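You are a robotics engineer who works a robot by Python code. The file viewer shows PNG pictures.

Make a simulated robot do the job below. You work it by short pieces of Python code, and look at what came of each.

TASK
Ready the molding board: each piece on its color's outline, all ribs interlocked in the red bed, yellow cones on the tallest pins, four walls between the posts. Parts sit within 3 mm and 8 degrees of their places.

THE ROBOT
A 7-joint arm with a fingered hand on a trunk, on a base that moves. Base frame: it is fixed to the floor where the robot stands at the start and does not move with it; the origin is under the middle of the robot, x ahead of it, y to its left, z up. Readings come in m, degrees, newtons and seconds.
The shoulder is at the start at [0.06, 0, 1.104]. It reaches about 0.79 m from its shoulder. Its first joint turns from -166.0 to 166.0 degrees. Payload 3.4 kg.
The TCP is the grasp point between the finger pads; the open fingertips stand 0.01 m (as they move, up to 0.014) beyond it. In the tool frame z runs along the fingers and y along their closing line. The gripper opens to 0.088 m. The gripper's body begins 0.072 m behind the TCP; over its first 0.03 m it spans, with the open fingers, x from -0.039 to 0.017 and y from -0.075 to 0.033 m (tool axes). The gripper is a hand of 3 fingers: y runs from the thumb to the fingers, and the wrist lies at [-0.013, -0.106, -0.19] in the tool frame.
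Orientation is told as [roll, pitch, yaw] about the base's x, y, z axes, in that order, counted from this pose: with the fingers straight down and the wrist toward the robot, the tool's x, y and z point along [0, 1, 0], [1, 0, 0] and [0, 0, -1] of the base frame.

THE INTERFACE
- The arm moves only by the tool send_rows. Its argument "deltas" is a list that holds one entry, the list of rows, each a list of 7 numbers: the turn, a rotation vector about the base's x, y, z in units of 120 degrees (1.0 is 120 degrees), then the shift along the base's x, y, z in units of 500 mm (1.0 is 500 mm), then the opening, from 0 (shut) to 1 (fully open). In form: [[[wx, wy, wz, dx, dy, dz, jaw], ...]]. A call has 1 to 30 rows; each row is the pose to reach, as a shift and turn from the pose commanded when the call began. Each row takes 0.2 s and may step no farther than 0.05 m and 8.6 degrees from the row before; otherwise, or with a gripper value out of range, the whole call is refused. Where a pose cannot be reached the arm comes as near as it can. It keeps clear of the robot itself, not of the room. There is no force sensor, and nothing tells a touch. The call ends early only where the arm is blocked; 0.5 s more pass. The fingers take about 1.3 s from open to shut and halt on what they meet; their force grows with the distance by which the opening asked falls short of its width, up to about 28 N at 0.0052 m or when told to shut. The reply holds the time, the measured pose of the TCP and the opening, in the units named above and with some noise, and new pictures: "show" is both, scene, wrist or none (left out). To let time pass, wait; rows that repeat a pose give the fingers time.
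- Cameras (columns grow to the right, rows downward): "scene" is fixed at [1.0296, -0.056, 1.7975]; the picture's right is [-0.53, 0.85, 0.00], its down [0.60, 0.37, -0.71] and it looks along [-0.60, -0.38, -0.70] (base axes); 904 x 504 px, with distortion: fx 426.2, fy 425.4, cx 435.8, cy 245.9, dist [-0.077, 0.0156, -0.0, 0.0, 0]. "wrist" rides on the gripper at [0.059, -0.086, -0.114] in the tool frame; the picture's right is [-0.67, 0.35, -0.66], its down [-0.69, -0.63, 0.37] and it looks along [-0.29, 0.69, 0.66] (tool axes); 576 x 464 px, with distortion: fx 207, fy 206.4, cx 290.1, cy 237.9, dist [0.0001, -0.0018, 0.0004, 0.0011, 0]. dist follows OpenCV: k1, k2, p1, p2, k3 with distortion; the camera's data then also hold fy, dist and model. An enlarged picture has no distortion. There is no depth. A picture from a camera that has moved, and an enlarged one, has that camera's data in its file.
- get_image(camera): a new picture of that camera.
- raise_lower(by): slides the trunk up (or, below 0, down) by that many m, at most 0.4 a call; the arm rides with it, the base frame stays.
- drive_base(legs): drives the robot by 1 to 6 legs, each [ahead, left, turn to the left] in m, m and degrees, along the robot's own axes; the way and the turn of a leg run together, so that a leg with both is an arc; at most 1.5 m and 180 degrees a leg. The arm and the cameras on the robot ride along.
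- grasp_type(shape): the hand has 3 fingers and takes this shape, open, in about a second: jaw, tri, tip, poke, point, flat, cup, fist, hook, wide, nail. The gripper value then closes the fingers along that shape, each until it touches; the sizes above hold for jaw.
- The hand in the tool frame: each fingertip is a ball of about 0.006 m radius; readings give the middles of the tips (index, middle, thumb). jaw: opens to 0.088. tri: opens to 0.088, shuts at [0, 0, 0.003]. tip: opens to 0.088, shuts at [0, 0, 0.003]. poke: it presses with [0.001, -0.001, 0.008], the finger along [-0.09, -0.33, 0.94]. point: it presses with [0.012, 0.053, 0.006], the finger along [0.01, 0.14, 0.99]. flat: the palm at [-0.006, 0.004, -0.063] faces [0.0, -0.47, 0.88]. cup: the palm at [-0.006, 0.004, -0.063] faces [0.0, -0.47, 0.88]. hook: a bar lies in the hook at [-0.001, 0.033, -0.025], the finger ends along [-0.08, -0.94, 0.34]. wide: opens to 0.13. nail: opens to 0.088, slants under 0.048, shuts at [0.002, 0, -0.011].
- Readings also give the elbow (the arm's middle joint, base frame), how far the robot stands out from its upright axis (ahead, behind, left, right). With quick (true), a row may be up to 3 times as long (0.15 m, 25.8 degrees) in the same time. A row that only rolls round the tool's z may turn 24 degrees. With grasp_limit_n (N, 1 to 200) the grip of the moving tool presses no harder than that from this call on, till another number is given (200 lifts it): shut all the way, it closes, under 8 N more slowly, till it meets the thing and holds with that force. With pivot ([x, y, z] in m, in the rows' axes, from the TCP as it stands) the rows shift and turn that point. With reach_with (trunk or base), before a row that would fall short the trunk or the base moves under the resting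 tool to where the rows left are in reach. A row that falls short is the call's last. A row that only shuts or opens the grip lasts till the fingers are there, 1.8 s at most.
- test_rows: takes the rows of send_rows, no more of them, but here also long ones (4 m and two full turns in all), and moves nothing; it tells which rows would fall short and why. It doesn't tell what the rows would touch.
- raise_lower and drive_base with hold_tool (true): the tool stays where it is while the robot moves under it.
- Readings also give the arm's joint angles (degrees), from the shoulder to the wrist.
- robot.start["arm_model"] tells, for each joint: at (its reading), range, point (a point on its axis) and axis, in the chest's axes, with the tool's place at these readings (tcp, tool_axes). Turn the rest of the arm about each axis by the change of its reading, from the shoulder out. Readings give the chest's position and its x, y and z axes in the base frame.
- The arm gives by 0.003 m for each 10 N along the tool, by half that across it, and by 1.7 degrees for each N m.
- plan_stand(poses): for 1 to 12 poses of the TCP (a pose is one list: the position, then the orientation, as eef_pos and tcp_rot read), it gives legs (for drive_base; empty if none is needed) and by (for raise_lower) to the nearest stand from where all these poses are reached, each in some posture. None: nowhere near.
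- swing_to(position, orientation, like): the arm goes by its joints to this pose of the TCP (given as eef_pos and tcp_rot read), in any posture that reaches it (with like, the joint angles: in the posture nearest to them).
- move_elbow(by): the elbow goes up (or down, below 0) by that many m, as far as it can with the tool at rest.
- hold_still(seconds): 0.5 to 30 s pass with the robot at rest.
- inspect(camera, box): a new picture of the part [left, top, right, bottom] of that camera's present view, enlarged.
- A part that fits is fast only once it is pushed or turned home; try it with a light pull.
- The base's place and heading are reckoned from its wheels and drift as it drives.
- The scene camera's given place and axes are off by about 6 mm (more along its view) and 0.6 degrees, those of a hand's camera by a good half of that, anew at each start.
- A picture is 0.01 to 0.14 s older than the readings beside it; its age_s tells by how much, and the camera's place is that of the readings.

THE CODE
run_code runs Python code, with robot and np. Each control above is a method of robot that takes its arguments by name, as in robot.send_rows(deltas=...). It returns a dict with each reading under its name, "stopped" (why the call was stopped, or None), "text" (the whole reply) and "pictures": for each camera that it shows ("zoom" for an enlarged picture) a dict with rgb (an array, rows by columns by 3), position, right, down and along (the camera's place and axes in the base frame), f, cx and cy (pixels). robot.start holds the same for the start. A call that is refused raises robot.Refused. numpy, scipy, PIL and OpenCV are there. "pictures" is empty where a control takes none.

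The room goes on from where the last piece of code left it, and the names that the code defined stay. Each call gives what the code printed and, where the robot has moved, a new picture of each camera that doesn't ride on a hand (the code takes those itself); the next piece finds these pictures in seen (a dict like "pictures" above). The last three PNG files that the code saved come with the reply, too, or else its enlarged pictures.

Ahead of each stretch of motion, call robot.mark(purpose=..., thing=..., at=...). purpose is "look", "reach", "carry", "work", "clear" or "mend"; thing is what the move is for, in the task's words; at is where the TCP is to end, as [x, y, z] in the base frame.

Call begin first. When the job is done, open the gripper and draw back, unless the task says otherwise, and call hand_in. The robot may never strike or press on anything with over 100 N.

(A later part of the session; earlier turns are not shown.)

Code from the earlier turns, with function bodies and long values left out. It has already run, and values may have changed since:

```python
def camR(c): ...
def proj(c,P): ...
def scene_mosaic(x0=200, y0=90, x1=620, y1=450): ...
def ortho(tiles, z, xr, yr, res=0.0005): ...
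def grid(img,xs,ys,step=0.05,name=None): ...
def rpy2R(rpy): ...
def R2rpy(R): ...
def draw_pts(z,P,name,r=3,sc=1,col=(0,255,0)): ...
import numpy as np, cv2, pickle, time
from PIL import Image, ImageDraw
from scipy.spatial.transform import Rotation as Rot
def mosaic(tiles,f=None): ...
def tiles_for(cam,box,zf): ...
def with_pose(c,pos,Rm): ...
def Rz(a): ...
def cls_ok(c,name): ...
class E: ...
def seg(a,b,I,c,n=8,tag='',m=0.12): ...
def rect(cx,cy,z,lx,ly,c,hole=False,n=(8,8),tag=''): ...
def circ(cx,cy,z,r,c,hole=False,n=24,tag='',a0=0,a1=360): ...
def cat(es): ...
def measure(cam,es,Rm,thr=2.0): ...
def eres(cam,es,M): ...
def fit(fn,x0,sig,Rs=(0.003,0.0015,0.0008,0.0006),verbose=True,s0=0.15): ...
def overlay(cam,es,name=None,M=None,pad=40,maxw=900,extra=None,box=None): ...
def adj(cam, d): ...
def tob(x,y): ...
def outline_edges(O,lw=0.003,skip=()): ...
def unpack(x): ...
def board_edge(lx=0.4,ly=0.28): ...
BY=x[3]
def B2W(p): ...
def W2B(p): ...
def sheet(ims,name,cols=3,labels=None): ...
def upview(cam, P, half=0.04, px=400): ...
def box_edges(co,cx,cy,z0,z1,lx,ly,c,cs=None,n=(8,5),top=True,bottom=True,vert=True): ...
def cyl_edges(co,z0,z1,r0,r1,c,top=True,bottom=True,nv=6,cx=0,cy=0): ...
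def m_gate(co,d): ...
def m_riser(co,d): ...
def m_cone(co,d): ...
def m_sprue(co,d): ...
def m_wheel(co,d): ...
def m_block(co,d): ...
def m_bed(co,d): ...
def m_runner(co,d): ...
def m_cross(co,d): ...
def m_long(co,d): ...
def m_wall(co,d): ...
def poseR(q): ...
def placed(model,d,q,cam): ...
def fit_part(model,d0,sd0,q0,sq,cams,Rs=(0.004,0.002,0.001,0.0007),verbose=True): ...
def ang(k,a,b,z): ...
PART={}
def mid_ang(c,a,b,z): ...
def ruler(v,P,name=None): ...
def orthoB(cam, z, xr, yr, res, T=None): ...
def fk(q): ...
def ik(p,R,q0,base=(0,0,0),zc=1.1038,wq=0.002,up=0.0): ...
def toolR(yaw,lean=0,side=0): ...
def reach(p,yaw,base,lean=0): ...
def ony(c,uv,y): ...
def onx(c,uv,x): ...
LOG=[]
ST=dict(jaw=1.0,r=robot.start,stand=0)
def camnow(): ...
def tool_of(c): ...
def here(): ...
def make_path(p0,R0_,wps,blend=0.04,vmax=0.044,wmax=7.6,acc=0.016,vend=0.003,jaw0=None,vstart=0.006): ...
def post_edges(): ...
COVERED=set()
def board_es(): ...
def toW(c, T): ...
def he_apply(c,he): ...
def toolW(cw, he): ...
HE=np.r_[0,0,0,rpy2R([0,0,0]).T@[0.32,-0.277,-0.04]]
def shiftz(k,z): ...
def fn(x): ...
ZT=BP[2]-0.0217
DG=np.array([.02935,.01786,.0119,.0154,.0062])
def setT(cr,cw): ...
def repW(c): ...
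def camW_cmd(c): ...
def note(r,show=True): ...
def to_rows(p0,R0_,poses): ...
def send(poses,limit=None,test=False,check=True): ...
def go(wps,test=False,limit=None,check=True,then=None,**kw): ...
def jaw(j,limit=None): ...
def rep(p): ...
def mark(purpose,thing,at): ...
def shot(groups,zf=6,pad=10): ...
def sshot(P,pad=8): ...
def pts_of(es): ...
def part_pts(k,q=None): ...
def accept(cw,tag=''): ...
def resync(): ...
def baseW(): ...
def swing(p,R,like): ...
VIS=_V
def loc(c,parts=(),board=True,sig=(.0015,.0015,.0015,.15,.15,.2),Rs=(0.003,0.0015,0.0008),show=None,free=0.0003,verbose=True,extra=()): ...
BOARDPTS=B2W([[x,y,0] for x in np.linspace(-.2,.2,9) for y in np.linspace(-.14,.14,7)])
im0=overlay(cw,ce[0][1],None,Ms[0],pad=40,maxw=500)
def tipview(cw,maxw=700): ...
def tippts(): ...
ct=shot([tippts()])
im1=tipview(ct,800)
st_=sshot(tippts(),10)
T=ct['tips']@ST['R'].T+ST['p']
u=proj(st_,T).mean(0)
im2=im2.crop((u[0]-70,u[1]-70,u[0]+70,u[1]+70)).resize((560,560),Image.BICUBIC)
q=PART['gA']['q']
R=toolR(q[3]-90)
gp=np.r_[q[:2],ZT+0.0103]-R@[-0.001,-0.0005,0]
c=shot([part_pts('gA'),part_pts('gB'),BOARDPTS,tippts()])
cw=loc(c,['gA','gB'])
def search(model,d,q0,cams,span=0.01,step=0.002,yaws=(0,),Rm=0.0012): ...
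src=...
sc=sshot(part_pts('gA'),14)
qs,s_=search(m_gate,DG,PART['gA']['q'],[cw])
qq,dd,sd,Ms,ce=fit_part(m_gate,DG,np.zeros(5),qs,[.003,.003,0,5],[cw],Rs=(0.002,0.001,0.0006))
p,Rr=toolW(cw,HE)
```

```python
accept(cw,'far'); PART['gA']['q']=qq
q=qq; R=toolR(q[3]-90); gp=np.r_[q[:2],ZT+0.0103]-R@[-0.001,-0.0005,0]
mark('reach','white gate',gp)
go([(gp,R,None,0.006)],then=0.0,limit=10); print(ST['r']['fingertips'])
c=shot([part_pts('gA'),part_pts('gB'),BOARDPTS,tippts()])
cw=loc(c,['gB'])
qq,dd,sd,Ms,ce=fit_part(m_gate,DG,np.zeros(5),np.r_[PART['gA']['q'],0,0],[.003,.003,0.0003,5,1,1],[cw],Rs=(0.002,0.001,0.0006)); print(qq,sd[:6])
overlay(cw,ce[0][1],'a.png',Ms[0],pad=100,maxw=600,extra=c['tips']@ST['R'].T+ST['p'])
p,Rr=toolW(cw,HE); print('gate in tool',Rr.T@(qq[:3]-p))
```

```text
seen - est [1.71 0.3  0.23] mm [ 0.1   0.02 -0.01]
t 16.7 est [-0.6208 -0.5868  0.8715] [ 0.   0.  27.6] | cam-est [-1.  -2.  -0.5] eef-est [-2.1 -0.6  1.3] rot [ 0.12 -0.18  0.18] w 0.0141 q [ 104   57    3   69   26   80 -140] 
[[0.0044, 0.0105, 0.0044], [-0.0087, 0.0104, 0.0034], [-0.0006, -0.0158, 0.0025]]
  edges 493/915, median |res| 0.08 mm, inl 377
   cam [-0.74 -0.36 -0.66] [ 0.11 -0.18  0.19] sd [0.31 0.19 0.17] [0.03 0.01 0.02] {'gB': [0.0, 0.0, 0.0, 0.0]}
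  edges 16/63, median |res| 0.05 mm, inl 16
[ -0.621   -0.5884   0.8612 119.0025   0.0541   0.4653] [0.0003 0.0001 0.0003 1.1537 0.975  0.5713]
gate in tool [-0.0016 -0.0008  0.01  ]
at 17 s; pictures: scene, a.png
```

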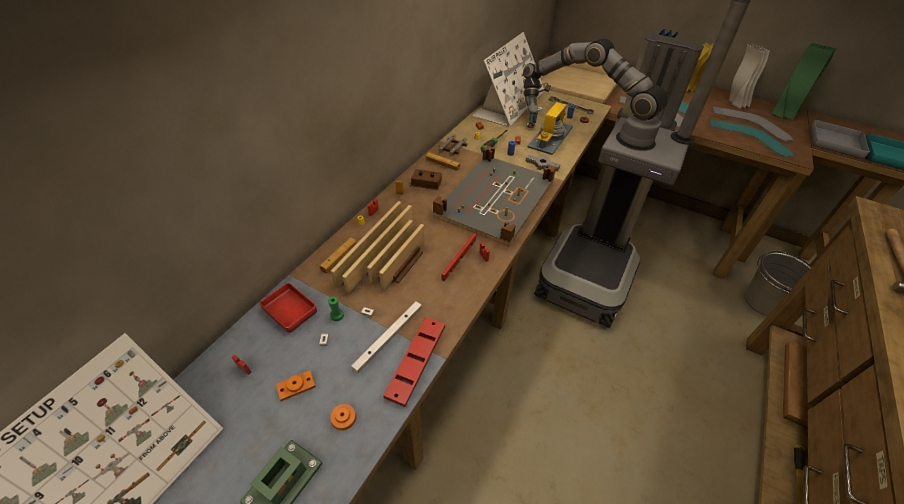

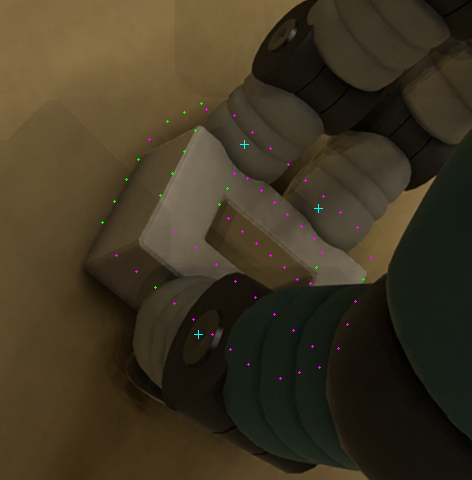

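```python
accept(cw,'far')
lib=r'''
def held_fit(k,cams,q0,sq,Rs=(0.002,0.001,0.0006),show='a.png',pad=60,maxw=520,verbose=True,model=None):
    P=PART[k]; m=model or P['m']
    qq,dd,sd,Ms,ce=fit_part(m,P['d'],np.zeros(len(P['d'])),q0,sq,cams,Rs=Rs,verbose=verbose)
    if show: sheet([overlay(cc,es,None,M,pad=pad,maxw=maxw) for (cc,es),M in zip(ce,Ms)],show,len(cams))
    return qq,sd[:6]
def set_held(k,q):
    ST['held']=k; ST['hp']=ST['R'].T@(q[:3]-ST['p']); ST['hR']=ST['R'].T@poseR(q)
    print('   in tool',np.round(ST['hp']*1000,2),'pose',np.round(q,4))
def q_of(p,R):
    e=Rot.from_matrix(R).as_euler('xyz',degrees=True); return np.r_[p,e[2],e[0],e[1]]
def held_q(): return q_of(ST['p']+ST['R']@ST['hp'],ST['R']@ST['hR'])
def tool_for(q):
    R=poseR(q)@ST['hR'].T; return np.array(q[:3])-R@ST['hp'],R
def target(xb,yb,z=0,yaw=0): return np.r_[B2W([xb/1000,yb/1000,z]),BY+yaw,0,0]
'''
open('lib9.py','w').write(lib); exec(lib)
q0=np.r_[(ST['p']+ST['R']@[-0.0015,-0.003,0])[:2],ZT,119,0,0]
qs,s_=search(m_gate,DG,q0,[cw],span=0.003,step=0.001,yaws=(-3,0,3),Rm=0.0007); print(qs,s_)
qq,sd=held_fit('gA',[cw],qs,[.002,.002,.0005,3,3,3],Rs=(0.001,0.0006,0.0004)); print(sd); set_held('gA',qq)
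```

```text
seen - est [-0.35  0.19 -0.36] mm [ 0.11 -0.18  0.19]
[ -0.6251  -0.5903   0.8612 116.       0.       0.    ] 31.376729462564796
  edges 31/63, median |res| 0.06 mm, inl 27
[0.0005 0.0001 0.0005 0.6625 1.2048 0.5665]
   in tool [-1.83 -5.24  9.89] pose [ -0.6249  -0.5906   0.8613 118.8811   0.7159   0.7643]
at 17 s; pictures: a.png
```

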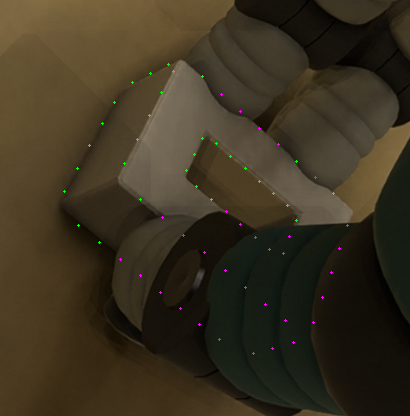

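```python
def hover_for(q,h):
    p,R=tool_for(q); return p+[0,0,h],R
qt=target(-50,-21,0,90); ph,Rh=hover_for(qt,0.018); print(ph,R2rpy(Rh))
mark('carry','white gate',tool_for(qt)[0])
p0=ST['p']
go([(p0+[0.005,0,0.10],ST['R'],None),(ph+[-0.01,0,0.065],Rh,None),(ph,Rh,None,0.025)],blend=0.06); print(ST['r']['fingertips'])
c=shot([(BOARDPTS,4),part_pts('gA',held_q())])
cw=loc(c,show='b.png'); accept(cw,'board')
sc=sshot(part_pts('gA',held_q()),16)
qq,sd=held_fit('gA',[cw,sc],held_q(),[.002,.002,.002,3,3,3],Rs=(0.0015,0.0008,0.0005)); print(sd); set_held('gA',qq); print(W2B(qq[:3])*1000)
```

```text
[-0.1312 -0.5123  0.9109] [ 0.7904 -0.9106 -0.2589]
t 21.6 est [-0.1312 -0.5123  0.9109] [ 0.8 -0.9 -0.3] | cam-est [-2.3 -2.3  0.4] eef-est [-2.2 -2.2  1.7] rot [-0.08  0.31 -0.18] w 0.0132 q [ 51  56   8  63  33  39 -69] 
[[0.0044, 0.0105, 0.0044], [-0.0101, 0.0102, 0.0028], [-0.0006, -0.0158, 0.0025]]
  edges 641/852, median |res| 0.06 mm, inl 596
   cam [-1.21 -0.48  0.7 ] [-0.13  0.25 -0.18] sd [0.05 0.09 0.07] [0.03 0.02 0.01] {}
   seen - est [-1.88 -1.02  0.46] mm [-0.13  0.25 -0.18]
  edges 27/63, median |res| 0.08 mm, inl 25
  edges 29/63, median |res| 0.30 mm, inl 15
[0.0002 0.0001 0.0001 0.6199 0.965  0.5362]
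   in tool [-2.5  -5.19 10.19] pose [-0.1381 -0.5157  0.9011 89.4998  1.1534  0.8064]
[-51.914  -22.6621  18.1735]
at 22 s; pictures: scene, b.png, a.png
```

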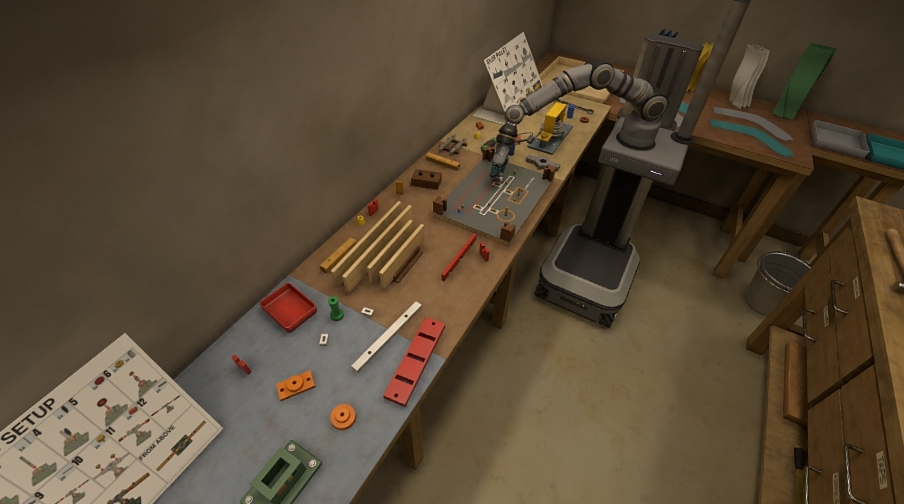

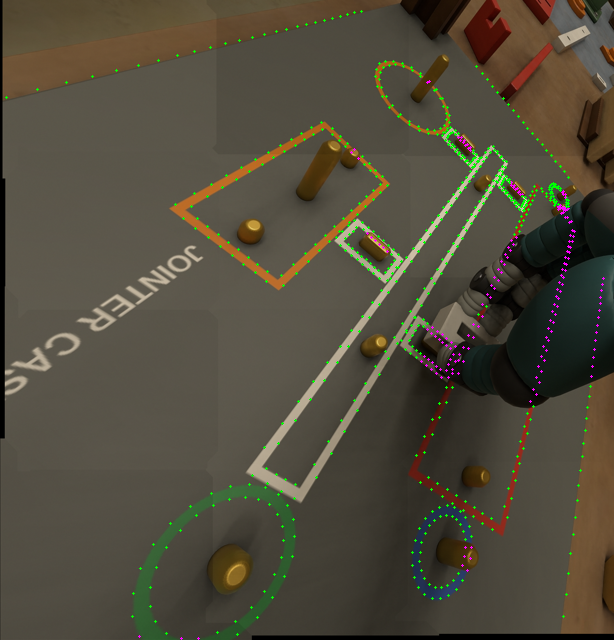

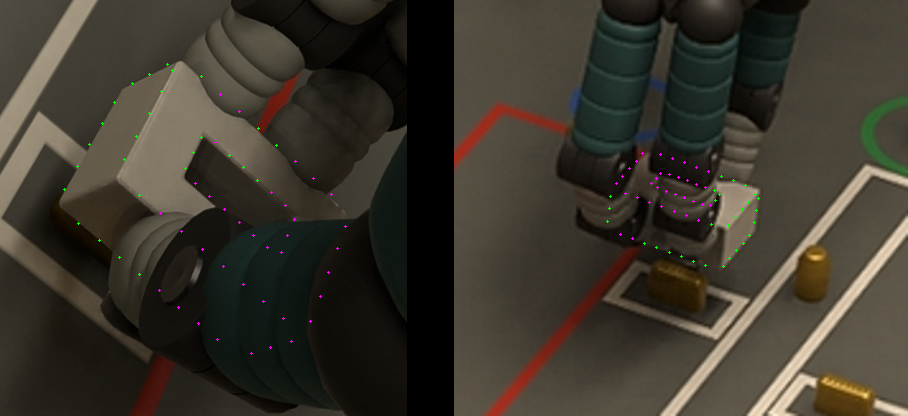

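```python
def lower(qt,thing,above=0.012,v=0.006,dz=0.0,test=False):
    pt,Rt=tool_for(qt); pt=pt+[0,0,dz]; mark('carry',thing,pt)
    return go([(pt+[0,0,above],Rt,None,0.012),(pt,Rt,None,v)],blend=0.002,vstart=0.004,vend=0.002,test=test)
def check_held(k,qt,sq=(.0015,.0015,.0015,2,1,1),scene=True,Rs=(0.0015,0.0008,0.0005),zb=4,pad=60,maxw=520,model=None,boardshow=None):
    c=shot([(BOARDPTS,zb),part_pts(k,held_q())])
    cw=loc(c,show=boardshow); accept(cw,'board'); cams=[cw]
    if scene: cams.append(sshot(part_pts(k,held_q()),16))
    qq,sd=held_fit(k,cams,held_q(),sq,Rs=Rs,pad=pad,maxw=maxw,model=model); set_held(k,qq)
    print('   off target (board axes) mm',np.round((qq[:3]-qt[:3])@Rz(BY)*1000,2),'yaw %.2f'%((qq[3]-qt[3]+180)%360-180),'tilt',np.round(qq[4:6],2),'sd',np.round(sd*[1000,1000,1000,1,1,1],2))
    ST['cams']=cams; return qq
lower(qt,'white gate',0.013,dz=0.0003)
qq=check_held('gA',qt); print(ST['r']['fingertips'])
```

```text
t 22.9 est [-0.1314 -0.5117  0.8936] [ 1.5 -1.8  0.9] | cam-est [ 0.1 -2.1 -0.1] eef-est [ 0.2 -2.2  1.4] rot [ 0.   -0.13  0.04] w 0.0135 q [ 53  59  11  62  34  39 -73] 
  edges 603/852, median |res| 0.06 mm, inl 559
   cam [-0.25  0.2   0.14] [-0.01 -0.07  0.06] sd [0.05 0.08 0.07] [0.03 0.02 0.01] {}
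   seen - est [-0.06  0.28  0.26] mm [-0.01 -0.07  0.06]
  edges 26/63, median |res| 0.07 mm, inl 24
  edges 30/63, median |res| 0.87 mm, inl 8
   in tool [-2.45 -5.43  9.84] pose [-0.1365 -0.5137  0.8838 93.0838 -0.3891 -0.1379]
   off target (board axes) mm [-0.29  0.31  0.89] yaw 2.21 tilt [-0.39 -0.14] sd [0.19 0.13 0.15 0.74 0.77 0.55]
[[0.0044, 0.0105, 0.0044], [-0.0092, 0.0109, 0.0033], [-0.0006, -0.0158, 0.0025]]
at 23 s; pictures: scene, a.png
```

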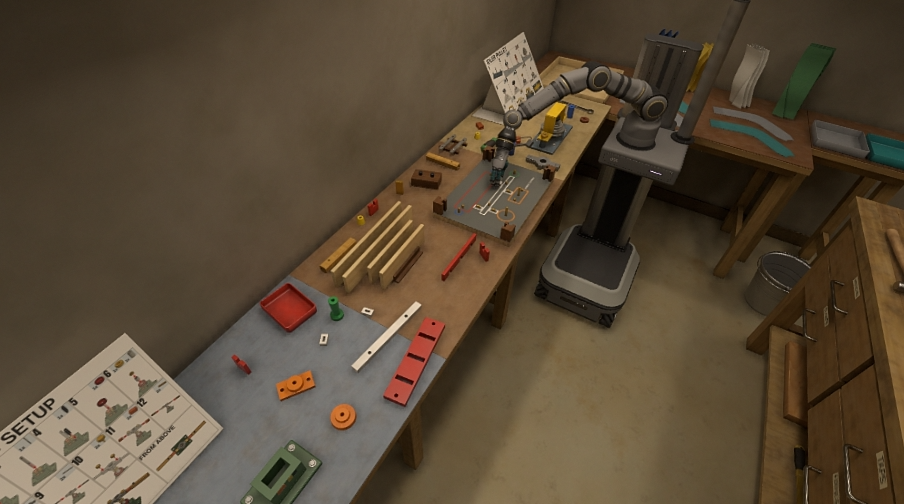

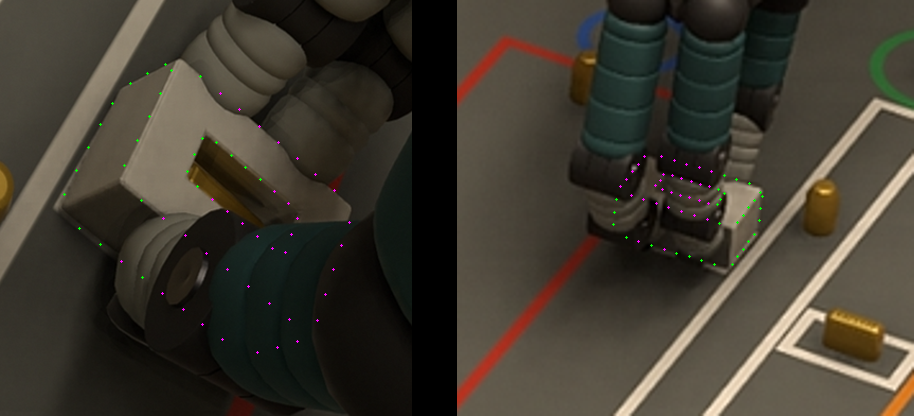

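```python
lib=r'''
def release(j,thing,up=0.03,dz=0.0):
    p,R=ST['p'].copy(),ST['R']; mark('clear',thing,p+[0,0,up])
    poses=([(p+[0,0,dz],R,ST['jaw'])] if dz else [])+[(p+[0,0,dz],R,j)]
    return poses
def leave(j,thing,wps,nxt=None,at=None,dz=0.0,up=0.035,test=False,**kw):
    """open to j, rise by up; then go on by wps to the next thing"""
    p,R=ST['p'].copy(),ST['R']; p1=p+[0,0,dz]
    poses=([(p1,R,ST['jaw'])] if dz else [])+[(p1,R,j)]+make_path(p1,R,[(p1+[0,0,up],R,j,0.03)],jaw0=j,vend=0.012)
    mark('clear',thing,p1+[0,0,up]); send(poses,check=False)
    if wps:
        mark('reach',nxt,at); return go(wps,vstart=0.012,**kw)
'''
open('lib10.py','w').write(lib); exec(lib)
q=PART['gB']['q']; R=toolR(q[3]-270); gp=np.r_[q[:2],ZT+0.0098]-R@[-0.001,-0.002,0]
p0=ST['p']; wps=[(p0+[-0.04,-0.01,0.12],None,None),(np.array([-0.62,-0.585,1.035]),None,None),(gp+[0,0,0.12],R,0.39),(gp+[0,0,0.028],R,0.39,0.03)]
go(wps,blend=0.07,test=True);
```

```text
22 rows; every row is in reach
at 23 s; pictures: scene
```

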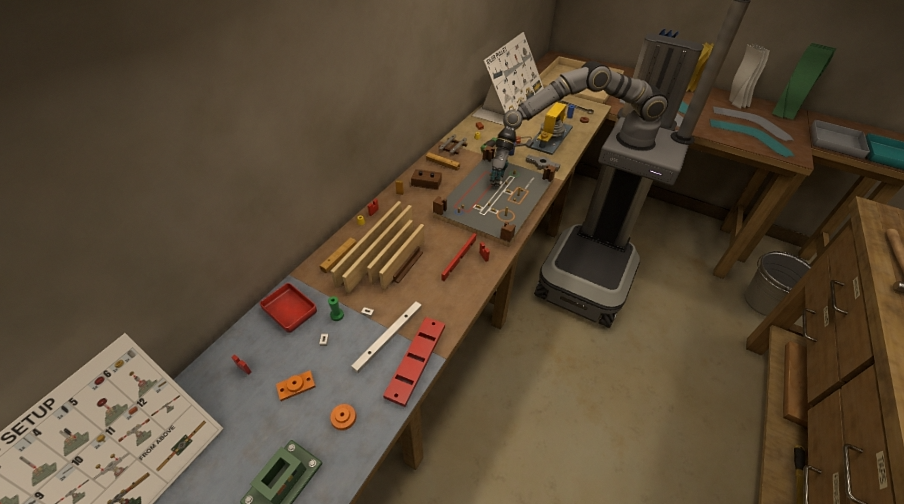

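```python
leave(0.39,'white gate',None,up=0.04)
def verify(k,qt,show='a.png',scene=True,sq=(.001,.001,.001,2,1,1),wrist=True,model=None,Rs=(0.0015,0.0008,0.0005)):
    cams=[]
    if wrist:
        c=shot([(BOARDPTS,4),part_pts(k,qt)]); cw=loc(c,verbose=False); accept(cw,'board'); cams=[cw]
    if scene: cams.append(sshot(part_pts(k,qt),14))
    qq,sd=held_fit(k,cams,qt,sq,Rs=Rs,show=show,pad=40,maxw=420,model=model); PART[k]['q']=qq; PART[k]['done']=True
    print('   %s seated off (board axes) mm'%k,np.round((qq[:3]-qt[:3])@Rz(BY)*1000,2),'yaw %.2f'%((qq[3]-qt[3]+180)%360-180),'tilt',np.round(qq[4:6],2))
    return qq
COVERED.add('g3'); verify('gA',qt)
p0=ST['p']; wps=[(p0+[-0.04,-0.01,0.08],None,None),(np.array([-0.62,-0.585,1.035]),None,None),(gp+[0,0,0.12],R,0.39),(gp+[0,0,0.028],R,0.39,0.03)]
mark('reach','white gate',gp); go(wps,blend=0.07,vstart=0.012)
c=shot([part_pts('gB'),tippts()])
overlay(c,placed(m_gate,DG,PART['gB']['q'],c),'b.png',None,pad=150,maxw=600,extra=c['tips']@ST['R'].T+ST['p'])
```

```text
t 25.2 est [-0.1315 -0.5114  0.9339] [ 1.5 -1.9  1. ] | cam-est [-1.2 -1.  -1.4] eef-est [-0.5 -1.5  0.4] rot [ 0.08 -0.03 -0.08] w 0.0344 q [ 52  54  10  63  33  42 -69] 
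   seen - est [-0.21  0.06 -1.31] mm [-0.05 -0.01 -0.02]
  edges 46/63, median |res| 0.06 mm, inl 39
  edges 63/63, median |res| 0.06 mm, inl 49
   gA seated off (board axes) mm [-0.08  0.01 -0.09] yaw 3.55 tilt [ 0.22 -0.02]
t 30.1 est [-0.7873 -0.6171  0.899 ] [   0.     0.  -114.2] | cam-est [-0.8 -1.7  1.7] eef-est [-1.5 -1.6  1. ] rot [-0.01 -0.16 -0.11] w 0.0344 q [104  32 -10 108  44   5 -38]
at 30 s; pictures: scene, a.png, b.png
```

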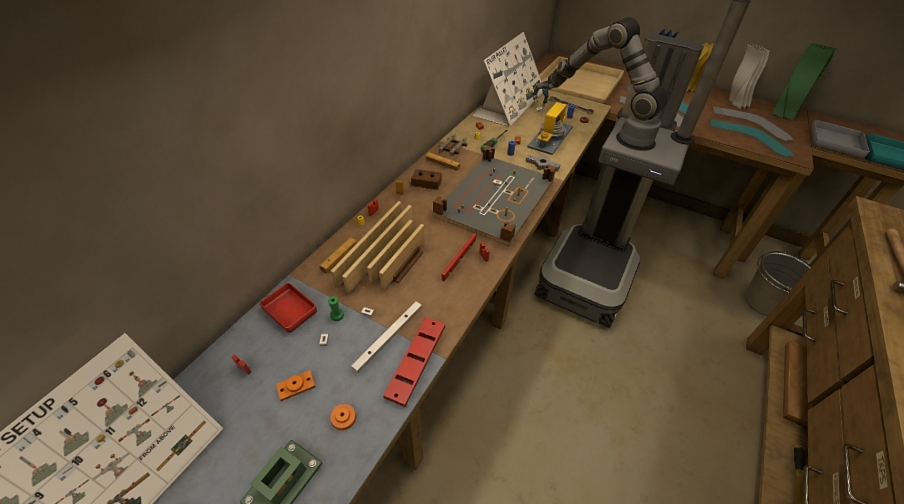

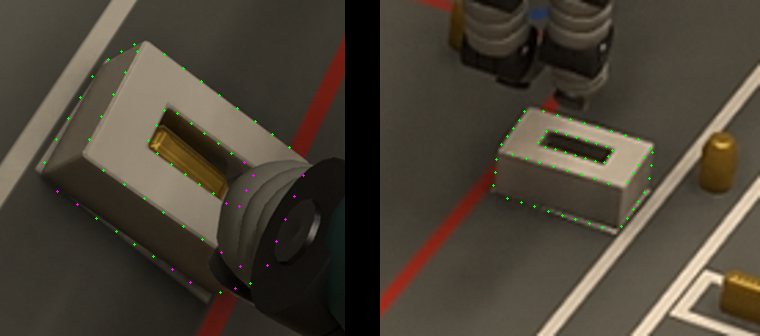

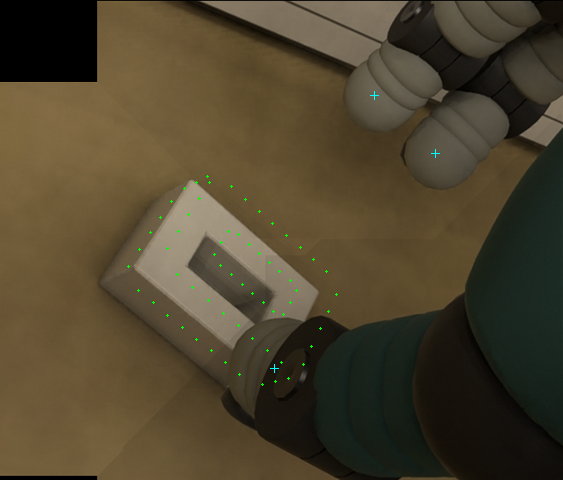

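```python
PART['gA']['done']=True
cw=loc(c,['gB'],board=False,sig=(.003,.003,.001,.1,.1,.2),Rs=(0.004,0.002,0.001,0.0005),free=0.0001,show='a.png'); accept(cw,'part')
sc=sshot(tippts(),10); T=c['tips']@ST['R'].T+ST['p']
def tips_scene(sc,T,name,half=80,s=4):
    u=proj(sc,T).mean(0); l,t=(u-half).astype(int); im=Image.fromarray(sc['rgb']).crop((l,t,l+2*half,t+2*half)).resize((2*half*s,)*2,Image.BICUBIC); d=ImageDraw.Draw(im)
    for p,uv in zip(T,proj(sc,T)):
        a=(uv-[l,t]+.5)*s; r=0.006*sc['f']*s/((p-sc['position'])@camR(sc)[2]); d.ellipse([*(a-r),*(a+r)],outline=(0,255,0))
    im.save(name)
tips_scene(sc,T,'b.png')
for v in VIS:
    L=LOG[v['log']]; cr=L['cam']; pe=np.array(L['r']['eef_pos'])
    print(v['tag'],np.round(R2rpy(tool_of(cr)[1])[2]),'vis-rep',np.round((v['pos']-(Rz(ST['psi'])@cr['position']+ST['t']))*1000,1),'rot',np.round(np.degrees(Rot.from_matrix(v['R'].T@camR(cr)).as_rotvec()),2),'eef-camtool',np.round(tool_of(cr)[1].T@(pe-tool_of(cr)[0])*1000,1))
```

```text
edges 53/63, median |res| 0.08 mm, inl 43
   cam [-3.41 -1.67  1.28] [-0.01  0.   -0.04] sd [0.44 0.44 0.59] [0.1  0.1  0.18] {'gB': [0.0, 0.0, -0.05, 0.02]}
   seen - est [-3.45 -1.64  1.3 ] mm [-0.01  0.   -0.04]
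far -0.0 vis-rep [0. 0. 0.] rot [ 0.29 -0.18  0.5 ] eef-camtool [-0.7 -0.7  0.2]
far 23.0 vis-rep [ 0.8 -0.4  0.2] rot [ 0.42 -0.08  0.54] eef-camtool [-2.3  0.7 -0.9]
far 31.0 vis-rep [-0.2  0.8 -0.6] rot [ 0.33 -0.1   0.56] eef-camtool [-0.5 -1.9 -1.1]
far 24.0 vis-rep [ 1.8  1.5 -0.2] rot [ 0.43 -0.14  0.56] eef-camtool [ 1.  -0.2 -2.2]
far 27.0 vis-rep [0.6 2.2 0.1] rot [ 0.4  -0.1   0.51] eef-camtool [ 1.8 -0.3 -1.8]
board -1.0 vis-rep [ 0.3  1.3 -0.1] rot [ 0.27 -0.34  0.5 ] eef-camtool [ 0.1  0.1 -1.3]
board 0.0 vis-rep [-0.1  2.4  0.4] rot [ 0.32 -0.22  0.52] eef-camtool [-0.1  0.1 -1.5]
board 0.0 vis-rep [ 1.   1.2 -0.1] rot [ 0.2  -0.26  0.56] eef-camtool [-0.5  0.8 -1.8]
part -115.0 vis-rep [-2.4  0.2 -0.6] rot [-0.38 -0.02  0.57] eef-camtool [-0.8  0.2  0.7]
at 30 s; pictures: a.png, b.png
```

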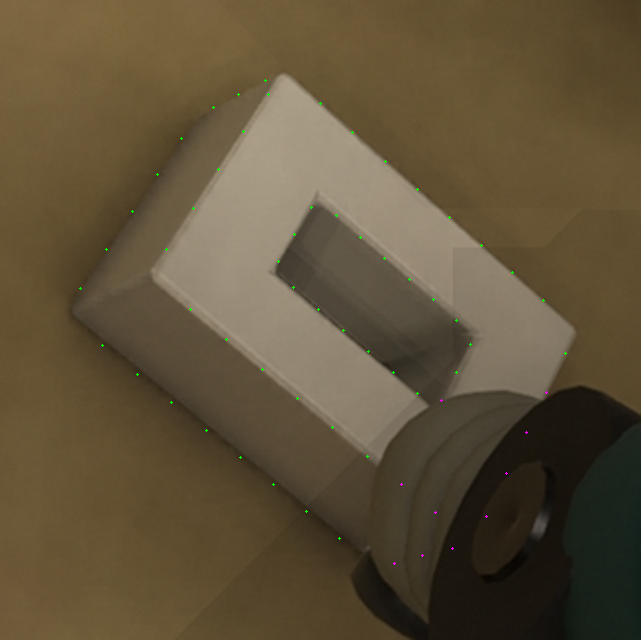

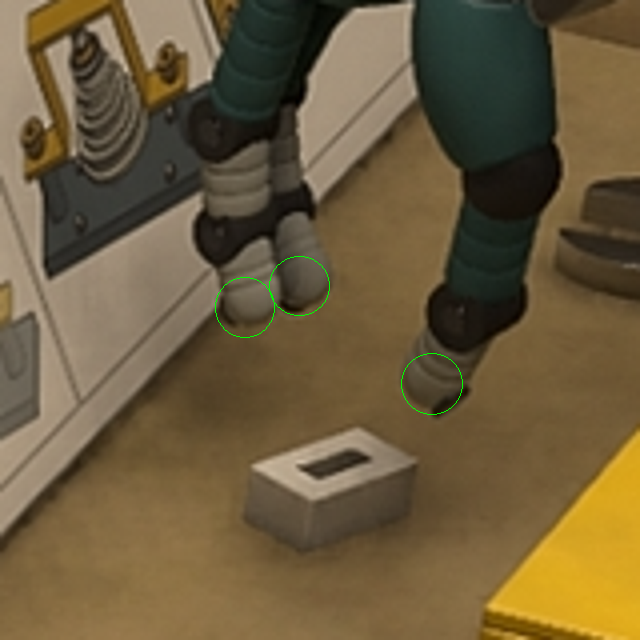

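```python
lib=r'''
def recal(verbose=True):
    vs=[v for v in VIS if LOG[v['log']]['stand']==ST['stand']]; w=np.array([{'board':1.0,'far':0.5,'part':0.3}[v['tag']] for v in vs])
    cr=[he_apply(LOG[v['log']]['cam'],HE) for v in vs]
    a=np.array([np.degrees(Rot.from_matrix(v['R'].T@camR(c)).as_rotvec()[2]) for v,c in zip(vs,cr)]); ST['psi']=(a*w).sum()/w.sum()
    d=np.array([v['pos']-Rz(ST['psi'])@c['position'] for v,c in zip(vs,cr)]); ST['t']=(d*w[:,None]).sum(0)/w.sum()
    if verbose: print('psi %.2f'%ST['psi'],'t',ST['t'],'rms',np.round((d-ST['t']).std(0)*1000,2))
def m_gate(co,d):
    i=0.0004; return rect(0,0,d[2],d[0],d[1],'white',False,(12,8),'top')+box_edges(co,0,0,0,d[2],d[0]-2*i,d[1]-2*i,'whiteany',None,(8,5),top=False,vert=False)+rect(0,0,d[2],d[3],d[4],'white',True,(10,4),'hole')
'''
open('lib11.py','w').write(lib); exec(lib)
for k in('gA','gB','gC','gD'): PART[k]['m']=m_gate
HE[:3]=[-0.0009,0.0017,0.0021]; ST['p'],ST['R']=toolW(cw,HE); recal(); print(ST['p'],toolW(repW(camnow()),HE)[0])
q=PART['gB']['q']; R=toolR(q[3]-270); gp=np.r_[q[:2],ZT+0.011]-R@[-0.0015,-0.0028,0]
mark('reach','white gate',gp)
go([(gp+[0,0,0.016],R,None,0.02),(gp,R,None,0.010)],blend=0.006,then=0.0,limit=16); print(ST['r']['fingertips'])
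c=shot([part_pts('gB'),tippts()])
qq,sd=held_fit('gB',[c],np.r_[q,0,0],[.002,.002,.0003,3,.5,.5],Rs=(0.002,0.001,0.0006,0.0004),pad=100); set_held('gB',qq)
```

```text
psi 0.57 t [-0.001   0.0035  0.0012] rms [0.57 0.88 0.32]
[-0.7892 -0.6176  0.9024] [-0.7893 -0.6172  0.9028]
t 32.5 est [-0.7871 -0.6181  0.8722] [   0.     0.  -114.2] | cam-est [-0.2  1.3  0.7] eef-est [0.4 1.4 1.3] rot [ 0.09 -0.25 -0.05] w 0.0124 q [111  36  -2 107  43  -1 -41] 
[[0.0044, 0.0097, 0.0029], [-0.0096, 0.0121, 0.0035], [0.0003, -0.0157, 0.0025]]
  edges 41/81, median |res| 0.03 mm, inl 39
   in tool [-1.59 -3.69 11.08] pose [ -0.7871  -0.614    0.8612 158.582   -0.0048  -0.1921]
at 32 s; pictures: scene, a.png
```

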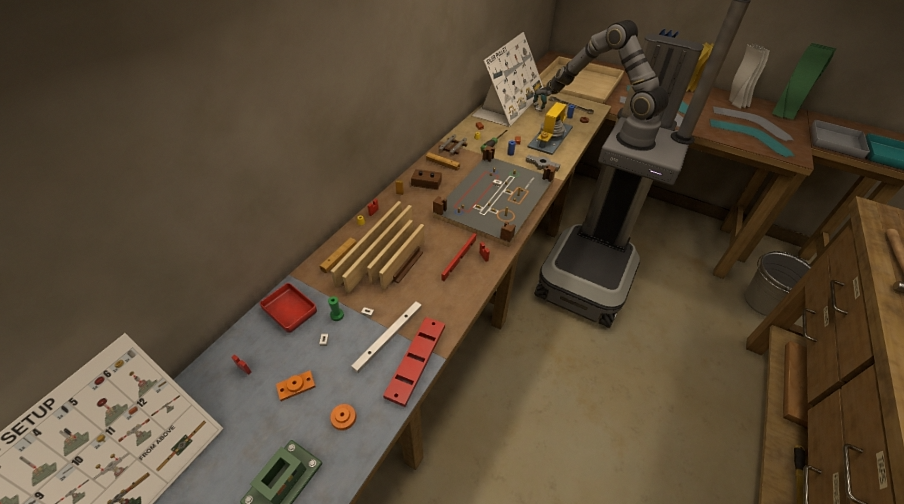

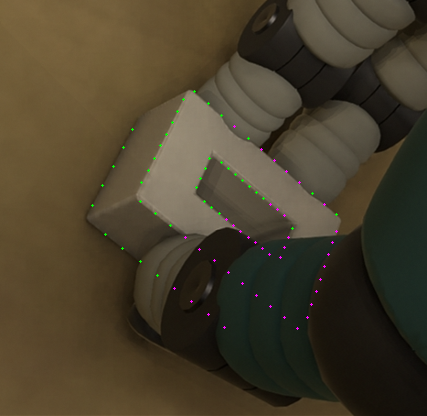

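```python
qt=target(-30,31,0,270); ph,Rh=hover_for(qt,0.018); print(ph,R2rpy(Rh))
mark('carry','white gate',tool_for(qt)[0]); p0=ST['p']
go([(p0+[0.0,0.005,0.12],ST['R'],None),(np.array([-0.62,-0.58,1.035]),None,None),(ph+[-0.02,-0.01,0.085],Rh,None),(ph,Rh,None,0.025)],blend=0.07); print(ST['r']['fingertips'])
qq=check_held('gB',qt,sq=(.001,.001,.0005,3,.7,.7))
```

```text
[-0.1133 -0.4602  0.912 ] [ 0.1921  0.0044 -1.8639]
t 37.7 est [-0.1133 -0.4602  0.912 ] [ 0.2  0.  -1.9] | cam-est [0.8 1.2 0.1] eef-est [ 1.2  1.7 -0.6] rot [ 0.08 -0.01  0.14] w 0.01 q [ 43  51   5  72  36  32 -65] 
[[0.0091, 0.0066, 0.0027], [-0.0104, 0.0109, 0.0031], [0.001, -0.0157, 0.0017]]
  edges 367/804, median |res| 0.06 mm, inl 343
   cam [ 0.37  1.12 -0.05] [ 0.08 -0.05  0.07] sd [0.08 0.09 0.1 ] [0.03 0.02 0.02] {}
   seen - est [ 0.54  1.37 -0.05] mm [ 0.08 -0.05  0.07]
  edges 27/81, median |res| 0.14 mm, inl 24
  edges 31/81, median |res| 0.25 mm, inl 17
   in tool [ 0.65 -3.77 11.19] pose [ -0.1165  -0.4581   0.9008 -80.9062  -0.5797   0.5712]
   off target (board axes) mm [ 0.61  3.61 17.85] yaw 8.22 tilt [-0.58  0.57] sd [0.13 0.12 0.1  0.6  0.56 0.43]
at 38 s; pictures: scene, a.png
```

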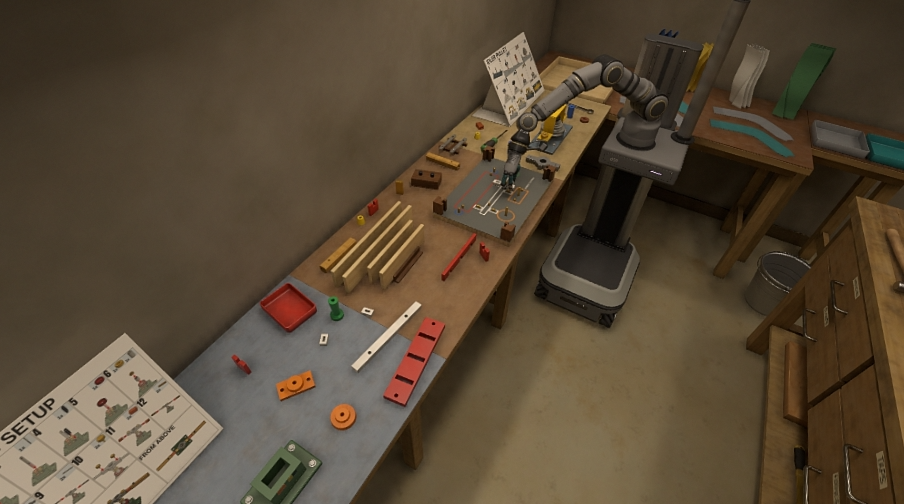

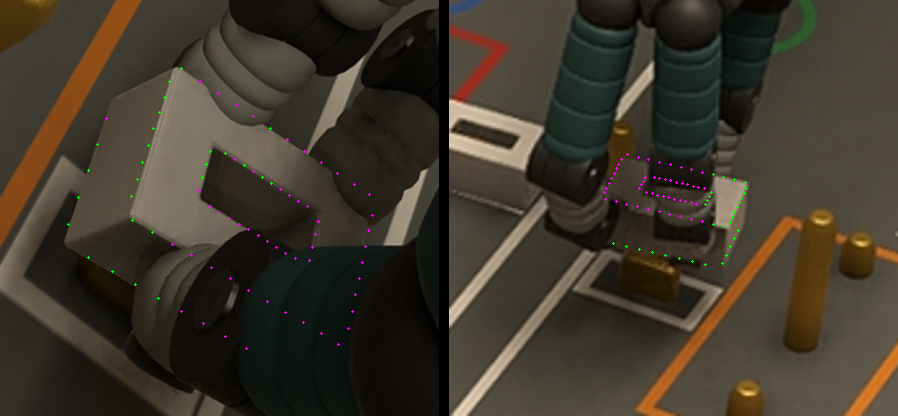

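```python
cams=ST['cams']
qs,s_=search(m_gate,DG,qq,cams[:1],span=0.002,step=0.001,yaws=(0,3,6),Rm=0.0006); print(qs,s_)
qq,sd=held_fit('gB',cams,qs,[.001,.001,.0007,3,2,2],Rs=(0.001,0.0006,0.0004)); set_held('gB',qq); print(sd, W2B(qq[:3]))
```

```text
[ -0.1165  -0.4581   0.9008 -80.9062  -0.5797   0.5712] 28.64711362669118
  edges 28/81, median |res| 0.08 mm, inl 26
  edges 30/81, median |res| 0.22 mm, inl 21
   in tool [ 0.9  -3.82 11.42] pose [ -0.1165  -0.4578   0.9005 -80.0771  -1.8005   2.0396]
[0.0001 0.0001 0.0001 0.5208 0.7211 0.4645] [-0.0294  0.0349  0.0176]
at 38 s; pictures: a.png
```

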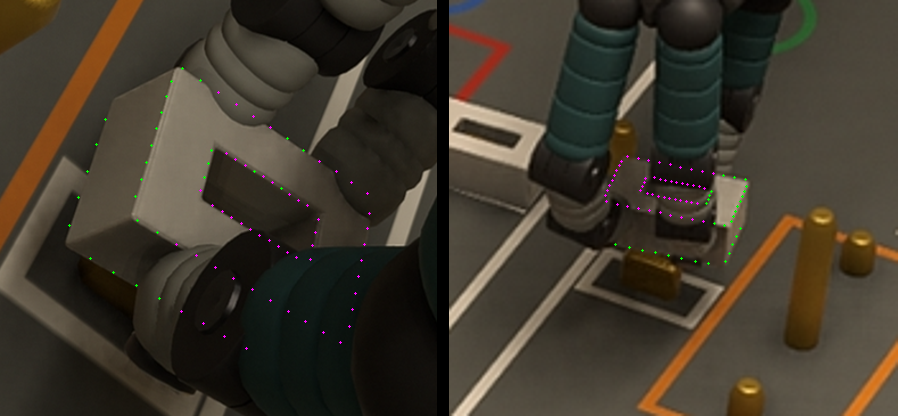

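```python
src=open('lib2.py').read().replace("(r>85)&(b/r>0.62)&(g/r>0.78)&((r>125)|(r/g>1.1))","(r>50)&(b/r>0.62)&(g/r>0.78)&((r>125)|(r/g>1.085))")
open('lib2.py','w').write(src); exec(src)
lib=r'''
def m_gate(co,d):
    i=0.0004; es=rect(0,0,d[2],d[0],d[1],'white',False,(12,8),'top')+box_edges(co,0,0,0,d[2],d[0]-2*i,d[1]-2*i,'whiteany',None,(10,8),top=False,vert=False)+rect(0,0,d[2],d[3],d[4],'white',True,(10,4),'hole')
    for sx in(-1,1):
        for sy in(-1,1):
            vx,vy=co[0]*sx>d[0]/2,co[1]*sy>d[1]/2
            if vx or vy: es.append(seg([sx*(d[0]/2-i),sy*(d[1]/2-i),0],[sx*d[0]/2,sy*d[1]/2,d[2]],[0,-sy,0] if vx else [-sx,0,0],'whiteany',5,'vert',0.2))
    return es
'''
open('lib12.py','w').write(lib); exec(lib)
for k in('gA','gB','gC','gD'): PART[k]['m']=m_gate
for a in (-80,-77):
    q0=qq.copy(); q0[3]=a; q0[4:]=0
    q1,sd=held_fit('gB',cams,q0,[.001,.001,.001,3,3,3],Rs=(0.0015,0.001,0.0006,0.0004),maxw=600); print(q1,sd, W2B(q1[:3]))
```

```text
edges 58/101, median |res| 0.03 mm, inl 58
  edges 85/101, median |res| 0.40 mm, inl 34
[ -0.1164  -0.4579   0.9005 -79.7473  -1.4207   2.0565] [0.0001 0.0001 0.0001 0.263  0.4317 0.2925] [-0.0293  0.0348  0.0175]
  edges 59/101, median |res| 0.03 mm, inl 58
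  edges 85/101, median |res| 0.40 mm, inl 34
[ -0.1164  -0.4579   0.9005 -79.6991  -1.3943   2.0475] [0.0001 0.0001 0.0001 0.2614 0.4245 0.2931] [-0.0293  0.0348  0.0175]
at 38 s; pictures: a.png
```

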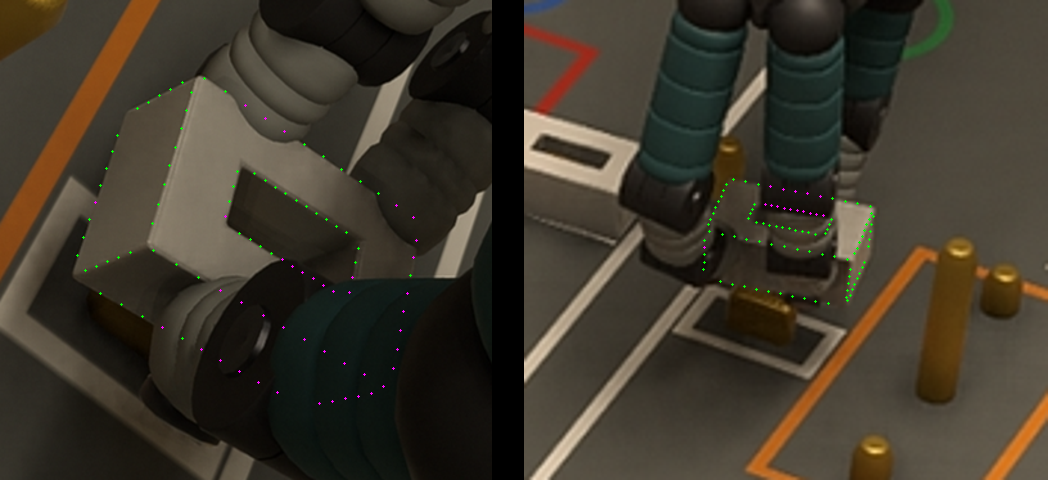

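```python
set_held('gB',q1); ph,Rh=hover_for(qt,0.0115); print(R2rpy(Rh))
go([(ph,Rh,None,0.01)],limit=5); print(ST['r']['fingertips'])
qq=check_held('gB',qt,sq=(.001,.001,.0007,4,2,2),Rs=(0.002,0.001,0.0006,0.0004))
```

```text
in tool [ 0.83 -3.7  11.52] pose [ -0.1164  -0.4579   0.9005 -79.6991  -1.3943   2.0475]
[ -1.44    -1.8404 -11.2205]
t 39.3 est [-0.1139 -0.4629  0.9061] [ -1.4  -1.8 -11.2] | cam-est [ 1.9 -0.9 -0.3] eef-est [ 1.8  0.5 -0.3] rot [0.03 0.12 0.1 ] w 0.0126 q [ 41  48   4  79  38  22 -60] 
[[0.0051, 0.0088, 0.0042], [-0.0094, 0.0093, 0.0021], [0.0021, -0.0167, 0.0032]]
  edges 446/804, median |res| 0.06 mm, inl 419
   cam [ 1.07 -0.03  0.13] [0.12 0.24 0.11] sd [0.08 0.08 0.09] [0.03 0.02 0.02] {}
   seen - est [ 0.77  0.34 -0.34] mm [0.12 0.24 0.11]
  edges 60/101, median |res| 0.04 mm, inl 58
  edges 76/101, median |res| 0.33 mm, inl 35
   in tool [-0.5  -4.04 11.7 ] pose [  -0.1169   -0.4626    0.8939 -102.7853    0.7939   -1.0029]
   off target (board axes) mm [ 0.12 -0.89 11.02] yaw -13.66 tilt [ 0.79 -1.  ] sd [0.1  0.07 0.07 0.31 0.44 0.34]
at 39 s; pictures: scene, a.png
```

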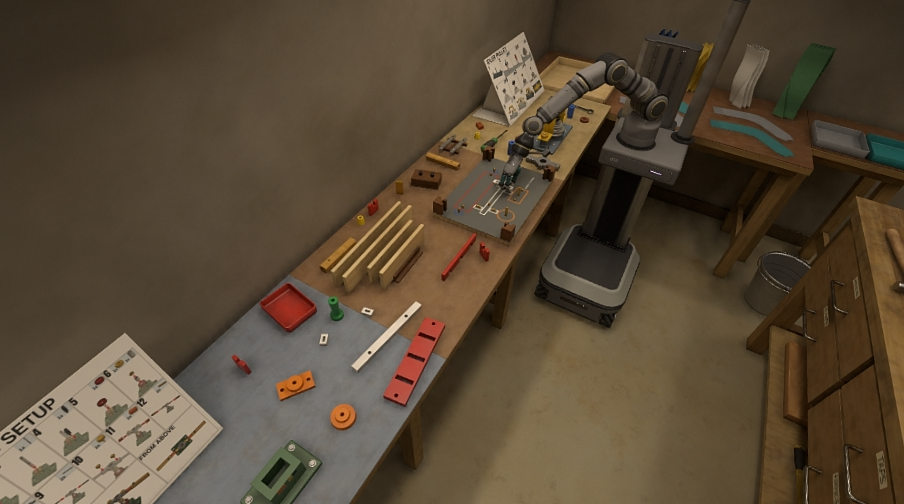

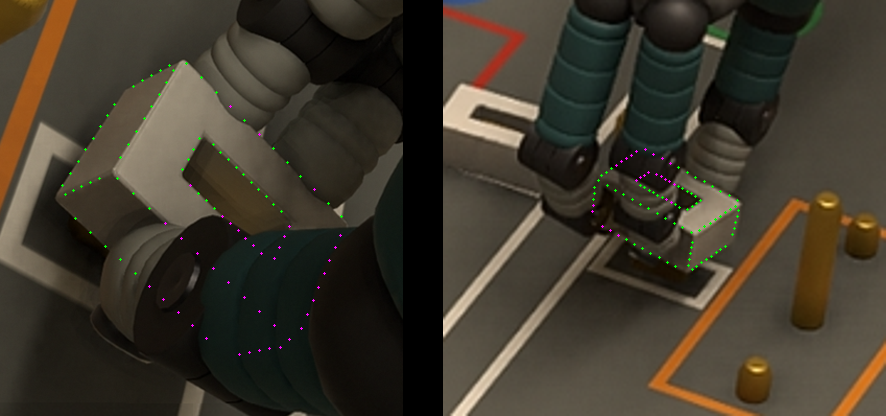

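```python
lower(qt,'white gate',0.011,dz=0.0002); print(ST['r']['fingertips'])
qq=check_held('gB',qt,sq=(.001,.001,.001,4,2,2),Rs=(0.002,0.001,0.0006,0.0004))
```

```text
t 41.8 est [-0.1132 -0.4609  0.8949] [-0.3 -0.8  2.5] | cam-est [ 0.4 -1.5  0.3] eef-est [-0.2 -0.8  0.7] rot [ 0.18  0.11 -0.04] w 0.0117 q [ 46  54   9  71  36  32 -72] 
[[0.0051, 0.0088, 0.0042], [-0.0086, 0.0099, 0.0029], [0.0011, -0.0167, 0.0016]]
  edges 338/804, median |res| 0.06 mm, inl 310
   cam [-0.58 -0.06 -0.07] [ 0.05  0.02 -0.04] sd [0.08 0.08 0.11] [0.03 0.02 0.02] {}
   seen - est [-0.65 -0.01 -0.15] mm [ 0.05  0.02 -0.04]
  edges 61/101, median |res| 0.06 mm, inl 55
  edges 74/101, median |res| 0.64 mm, inl 29
   in tool [-0.86 -3.72 11.56] pose [ -0.1174  -0.462    0.8831 -86.2788  -0.5818   1.2428]
   off target (board axes) mm [-0.33 -0.34  0.2 ] yaw 2.85 tilt [-0.58  1.24] sd [0.11 0.08 0.08 0.32 0.46 0.34]
at 42 s; pictures: scene, a.png
```

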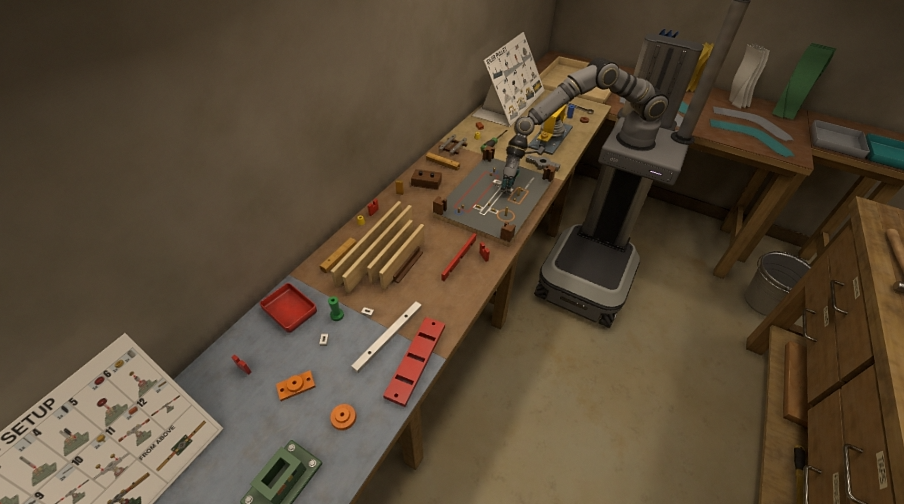

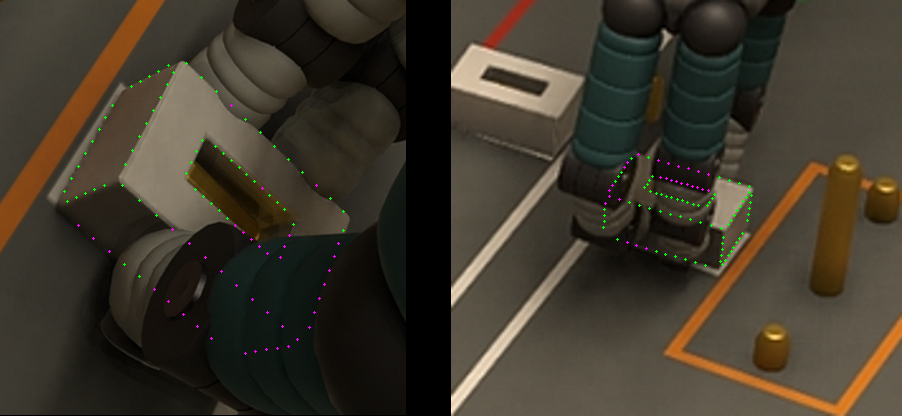

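```python
leave(0.39,'white gate',None,up=0.04); COVERED.add('g1'); verify('gB',qt); recal()
q=PART['rB']['q']; R=toolR(-105); gp=np.r_[q[:2],ZT+0.042]-R@[-0.0015,-0.002,0]
p0=ST['p']; wps=[(p0+[-0.04,-0.01,0.09],None,None),(np.array([-0.60,-0.53,1.055]),None,None),(gp+[0.01,-0.01,0.145],R,0.52),(gp+[0,0,0.04],R,0.52,0.03)]
mark('reach','blue riser',gp); go(wps,blend=0.07,vstart=0.012); print(ST['r']['fingertips'])
c=shot([part_pts('rB'),tippts()])
cw=loc(c,['rB'],board=False,sig=(.003,.003,.001,.1,.1,.2),Rs=(0.004,0.002,0.001,0.0005),free=0.0001,show='b.png')
```

```text
t 44.3 est [-0.1139 -0.461   0.9347] [-0.3 -0.8  2.5] | cam-est [-0.3  0.4 -0.3] eef-est [-1.  -0.4  1.4] rot [0.16 0.09 0.06] w 0.0333 q [ 45  49   7  71  34  36 -68] 
   seen - est [-0.3   0.65 -0.3 ] mm [-0.03  0.05  0.01]
  edges 88/101, median |res| 0.05 mm, inl 79
  edges 100/101, median |res| 0.07 mm, inl 74
   gB seated off (board axes) mm [-0.26 -0.47 -0.13] yaw 3.03 tilt [0.02 0.25]
psi 0.56 t [-0.0011  0.0038  0.0011] rms [0.63 0.98 0.34]
t 49.9 est [-0.8045 -0.4746  0.9432] [   0.    0. -105.] | cam-est [-0.3 -2.1  0.6] eef-est [-1.1 -0.7  1. ] rot [-0.07  0.08  0.11] w 0.0449 q [  83   11  -48  135   85   22 -101] 
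[[0.0054, 0.0282, 0.0042], [-0.0092, 0.029, 0.0031], [-0.0001, -0.0292, 0.0032]]
  edges 40/72, median |res| 0.09 mm, inl 40
   cam [-1.67 -2.64  0.06] [ 0.03 -0.06  0.01] sd [0.42 0.44 0.41] [0.09 0.09 0.2 ] {'rB': [0.0, 0.0, -0.0, 0.0]}
at 50 s; pictures: scene, a.png, b.png
```

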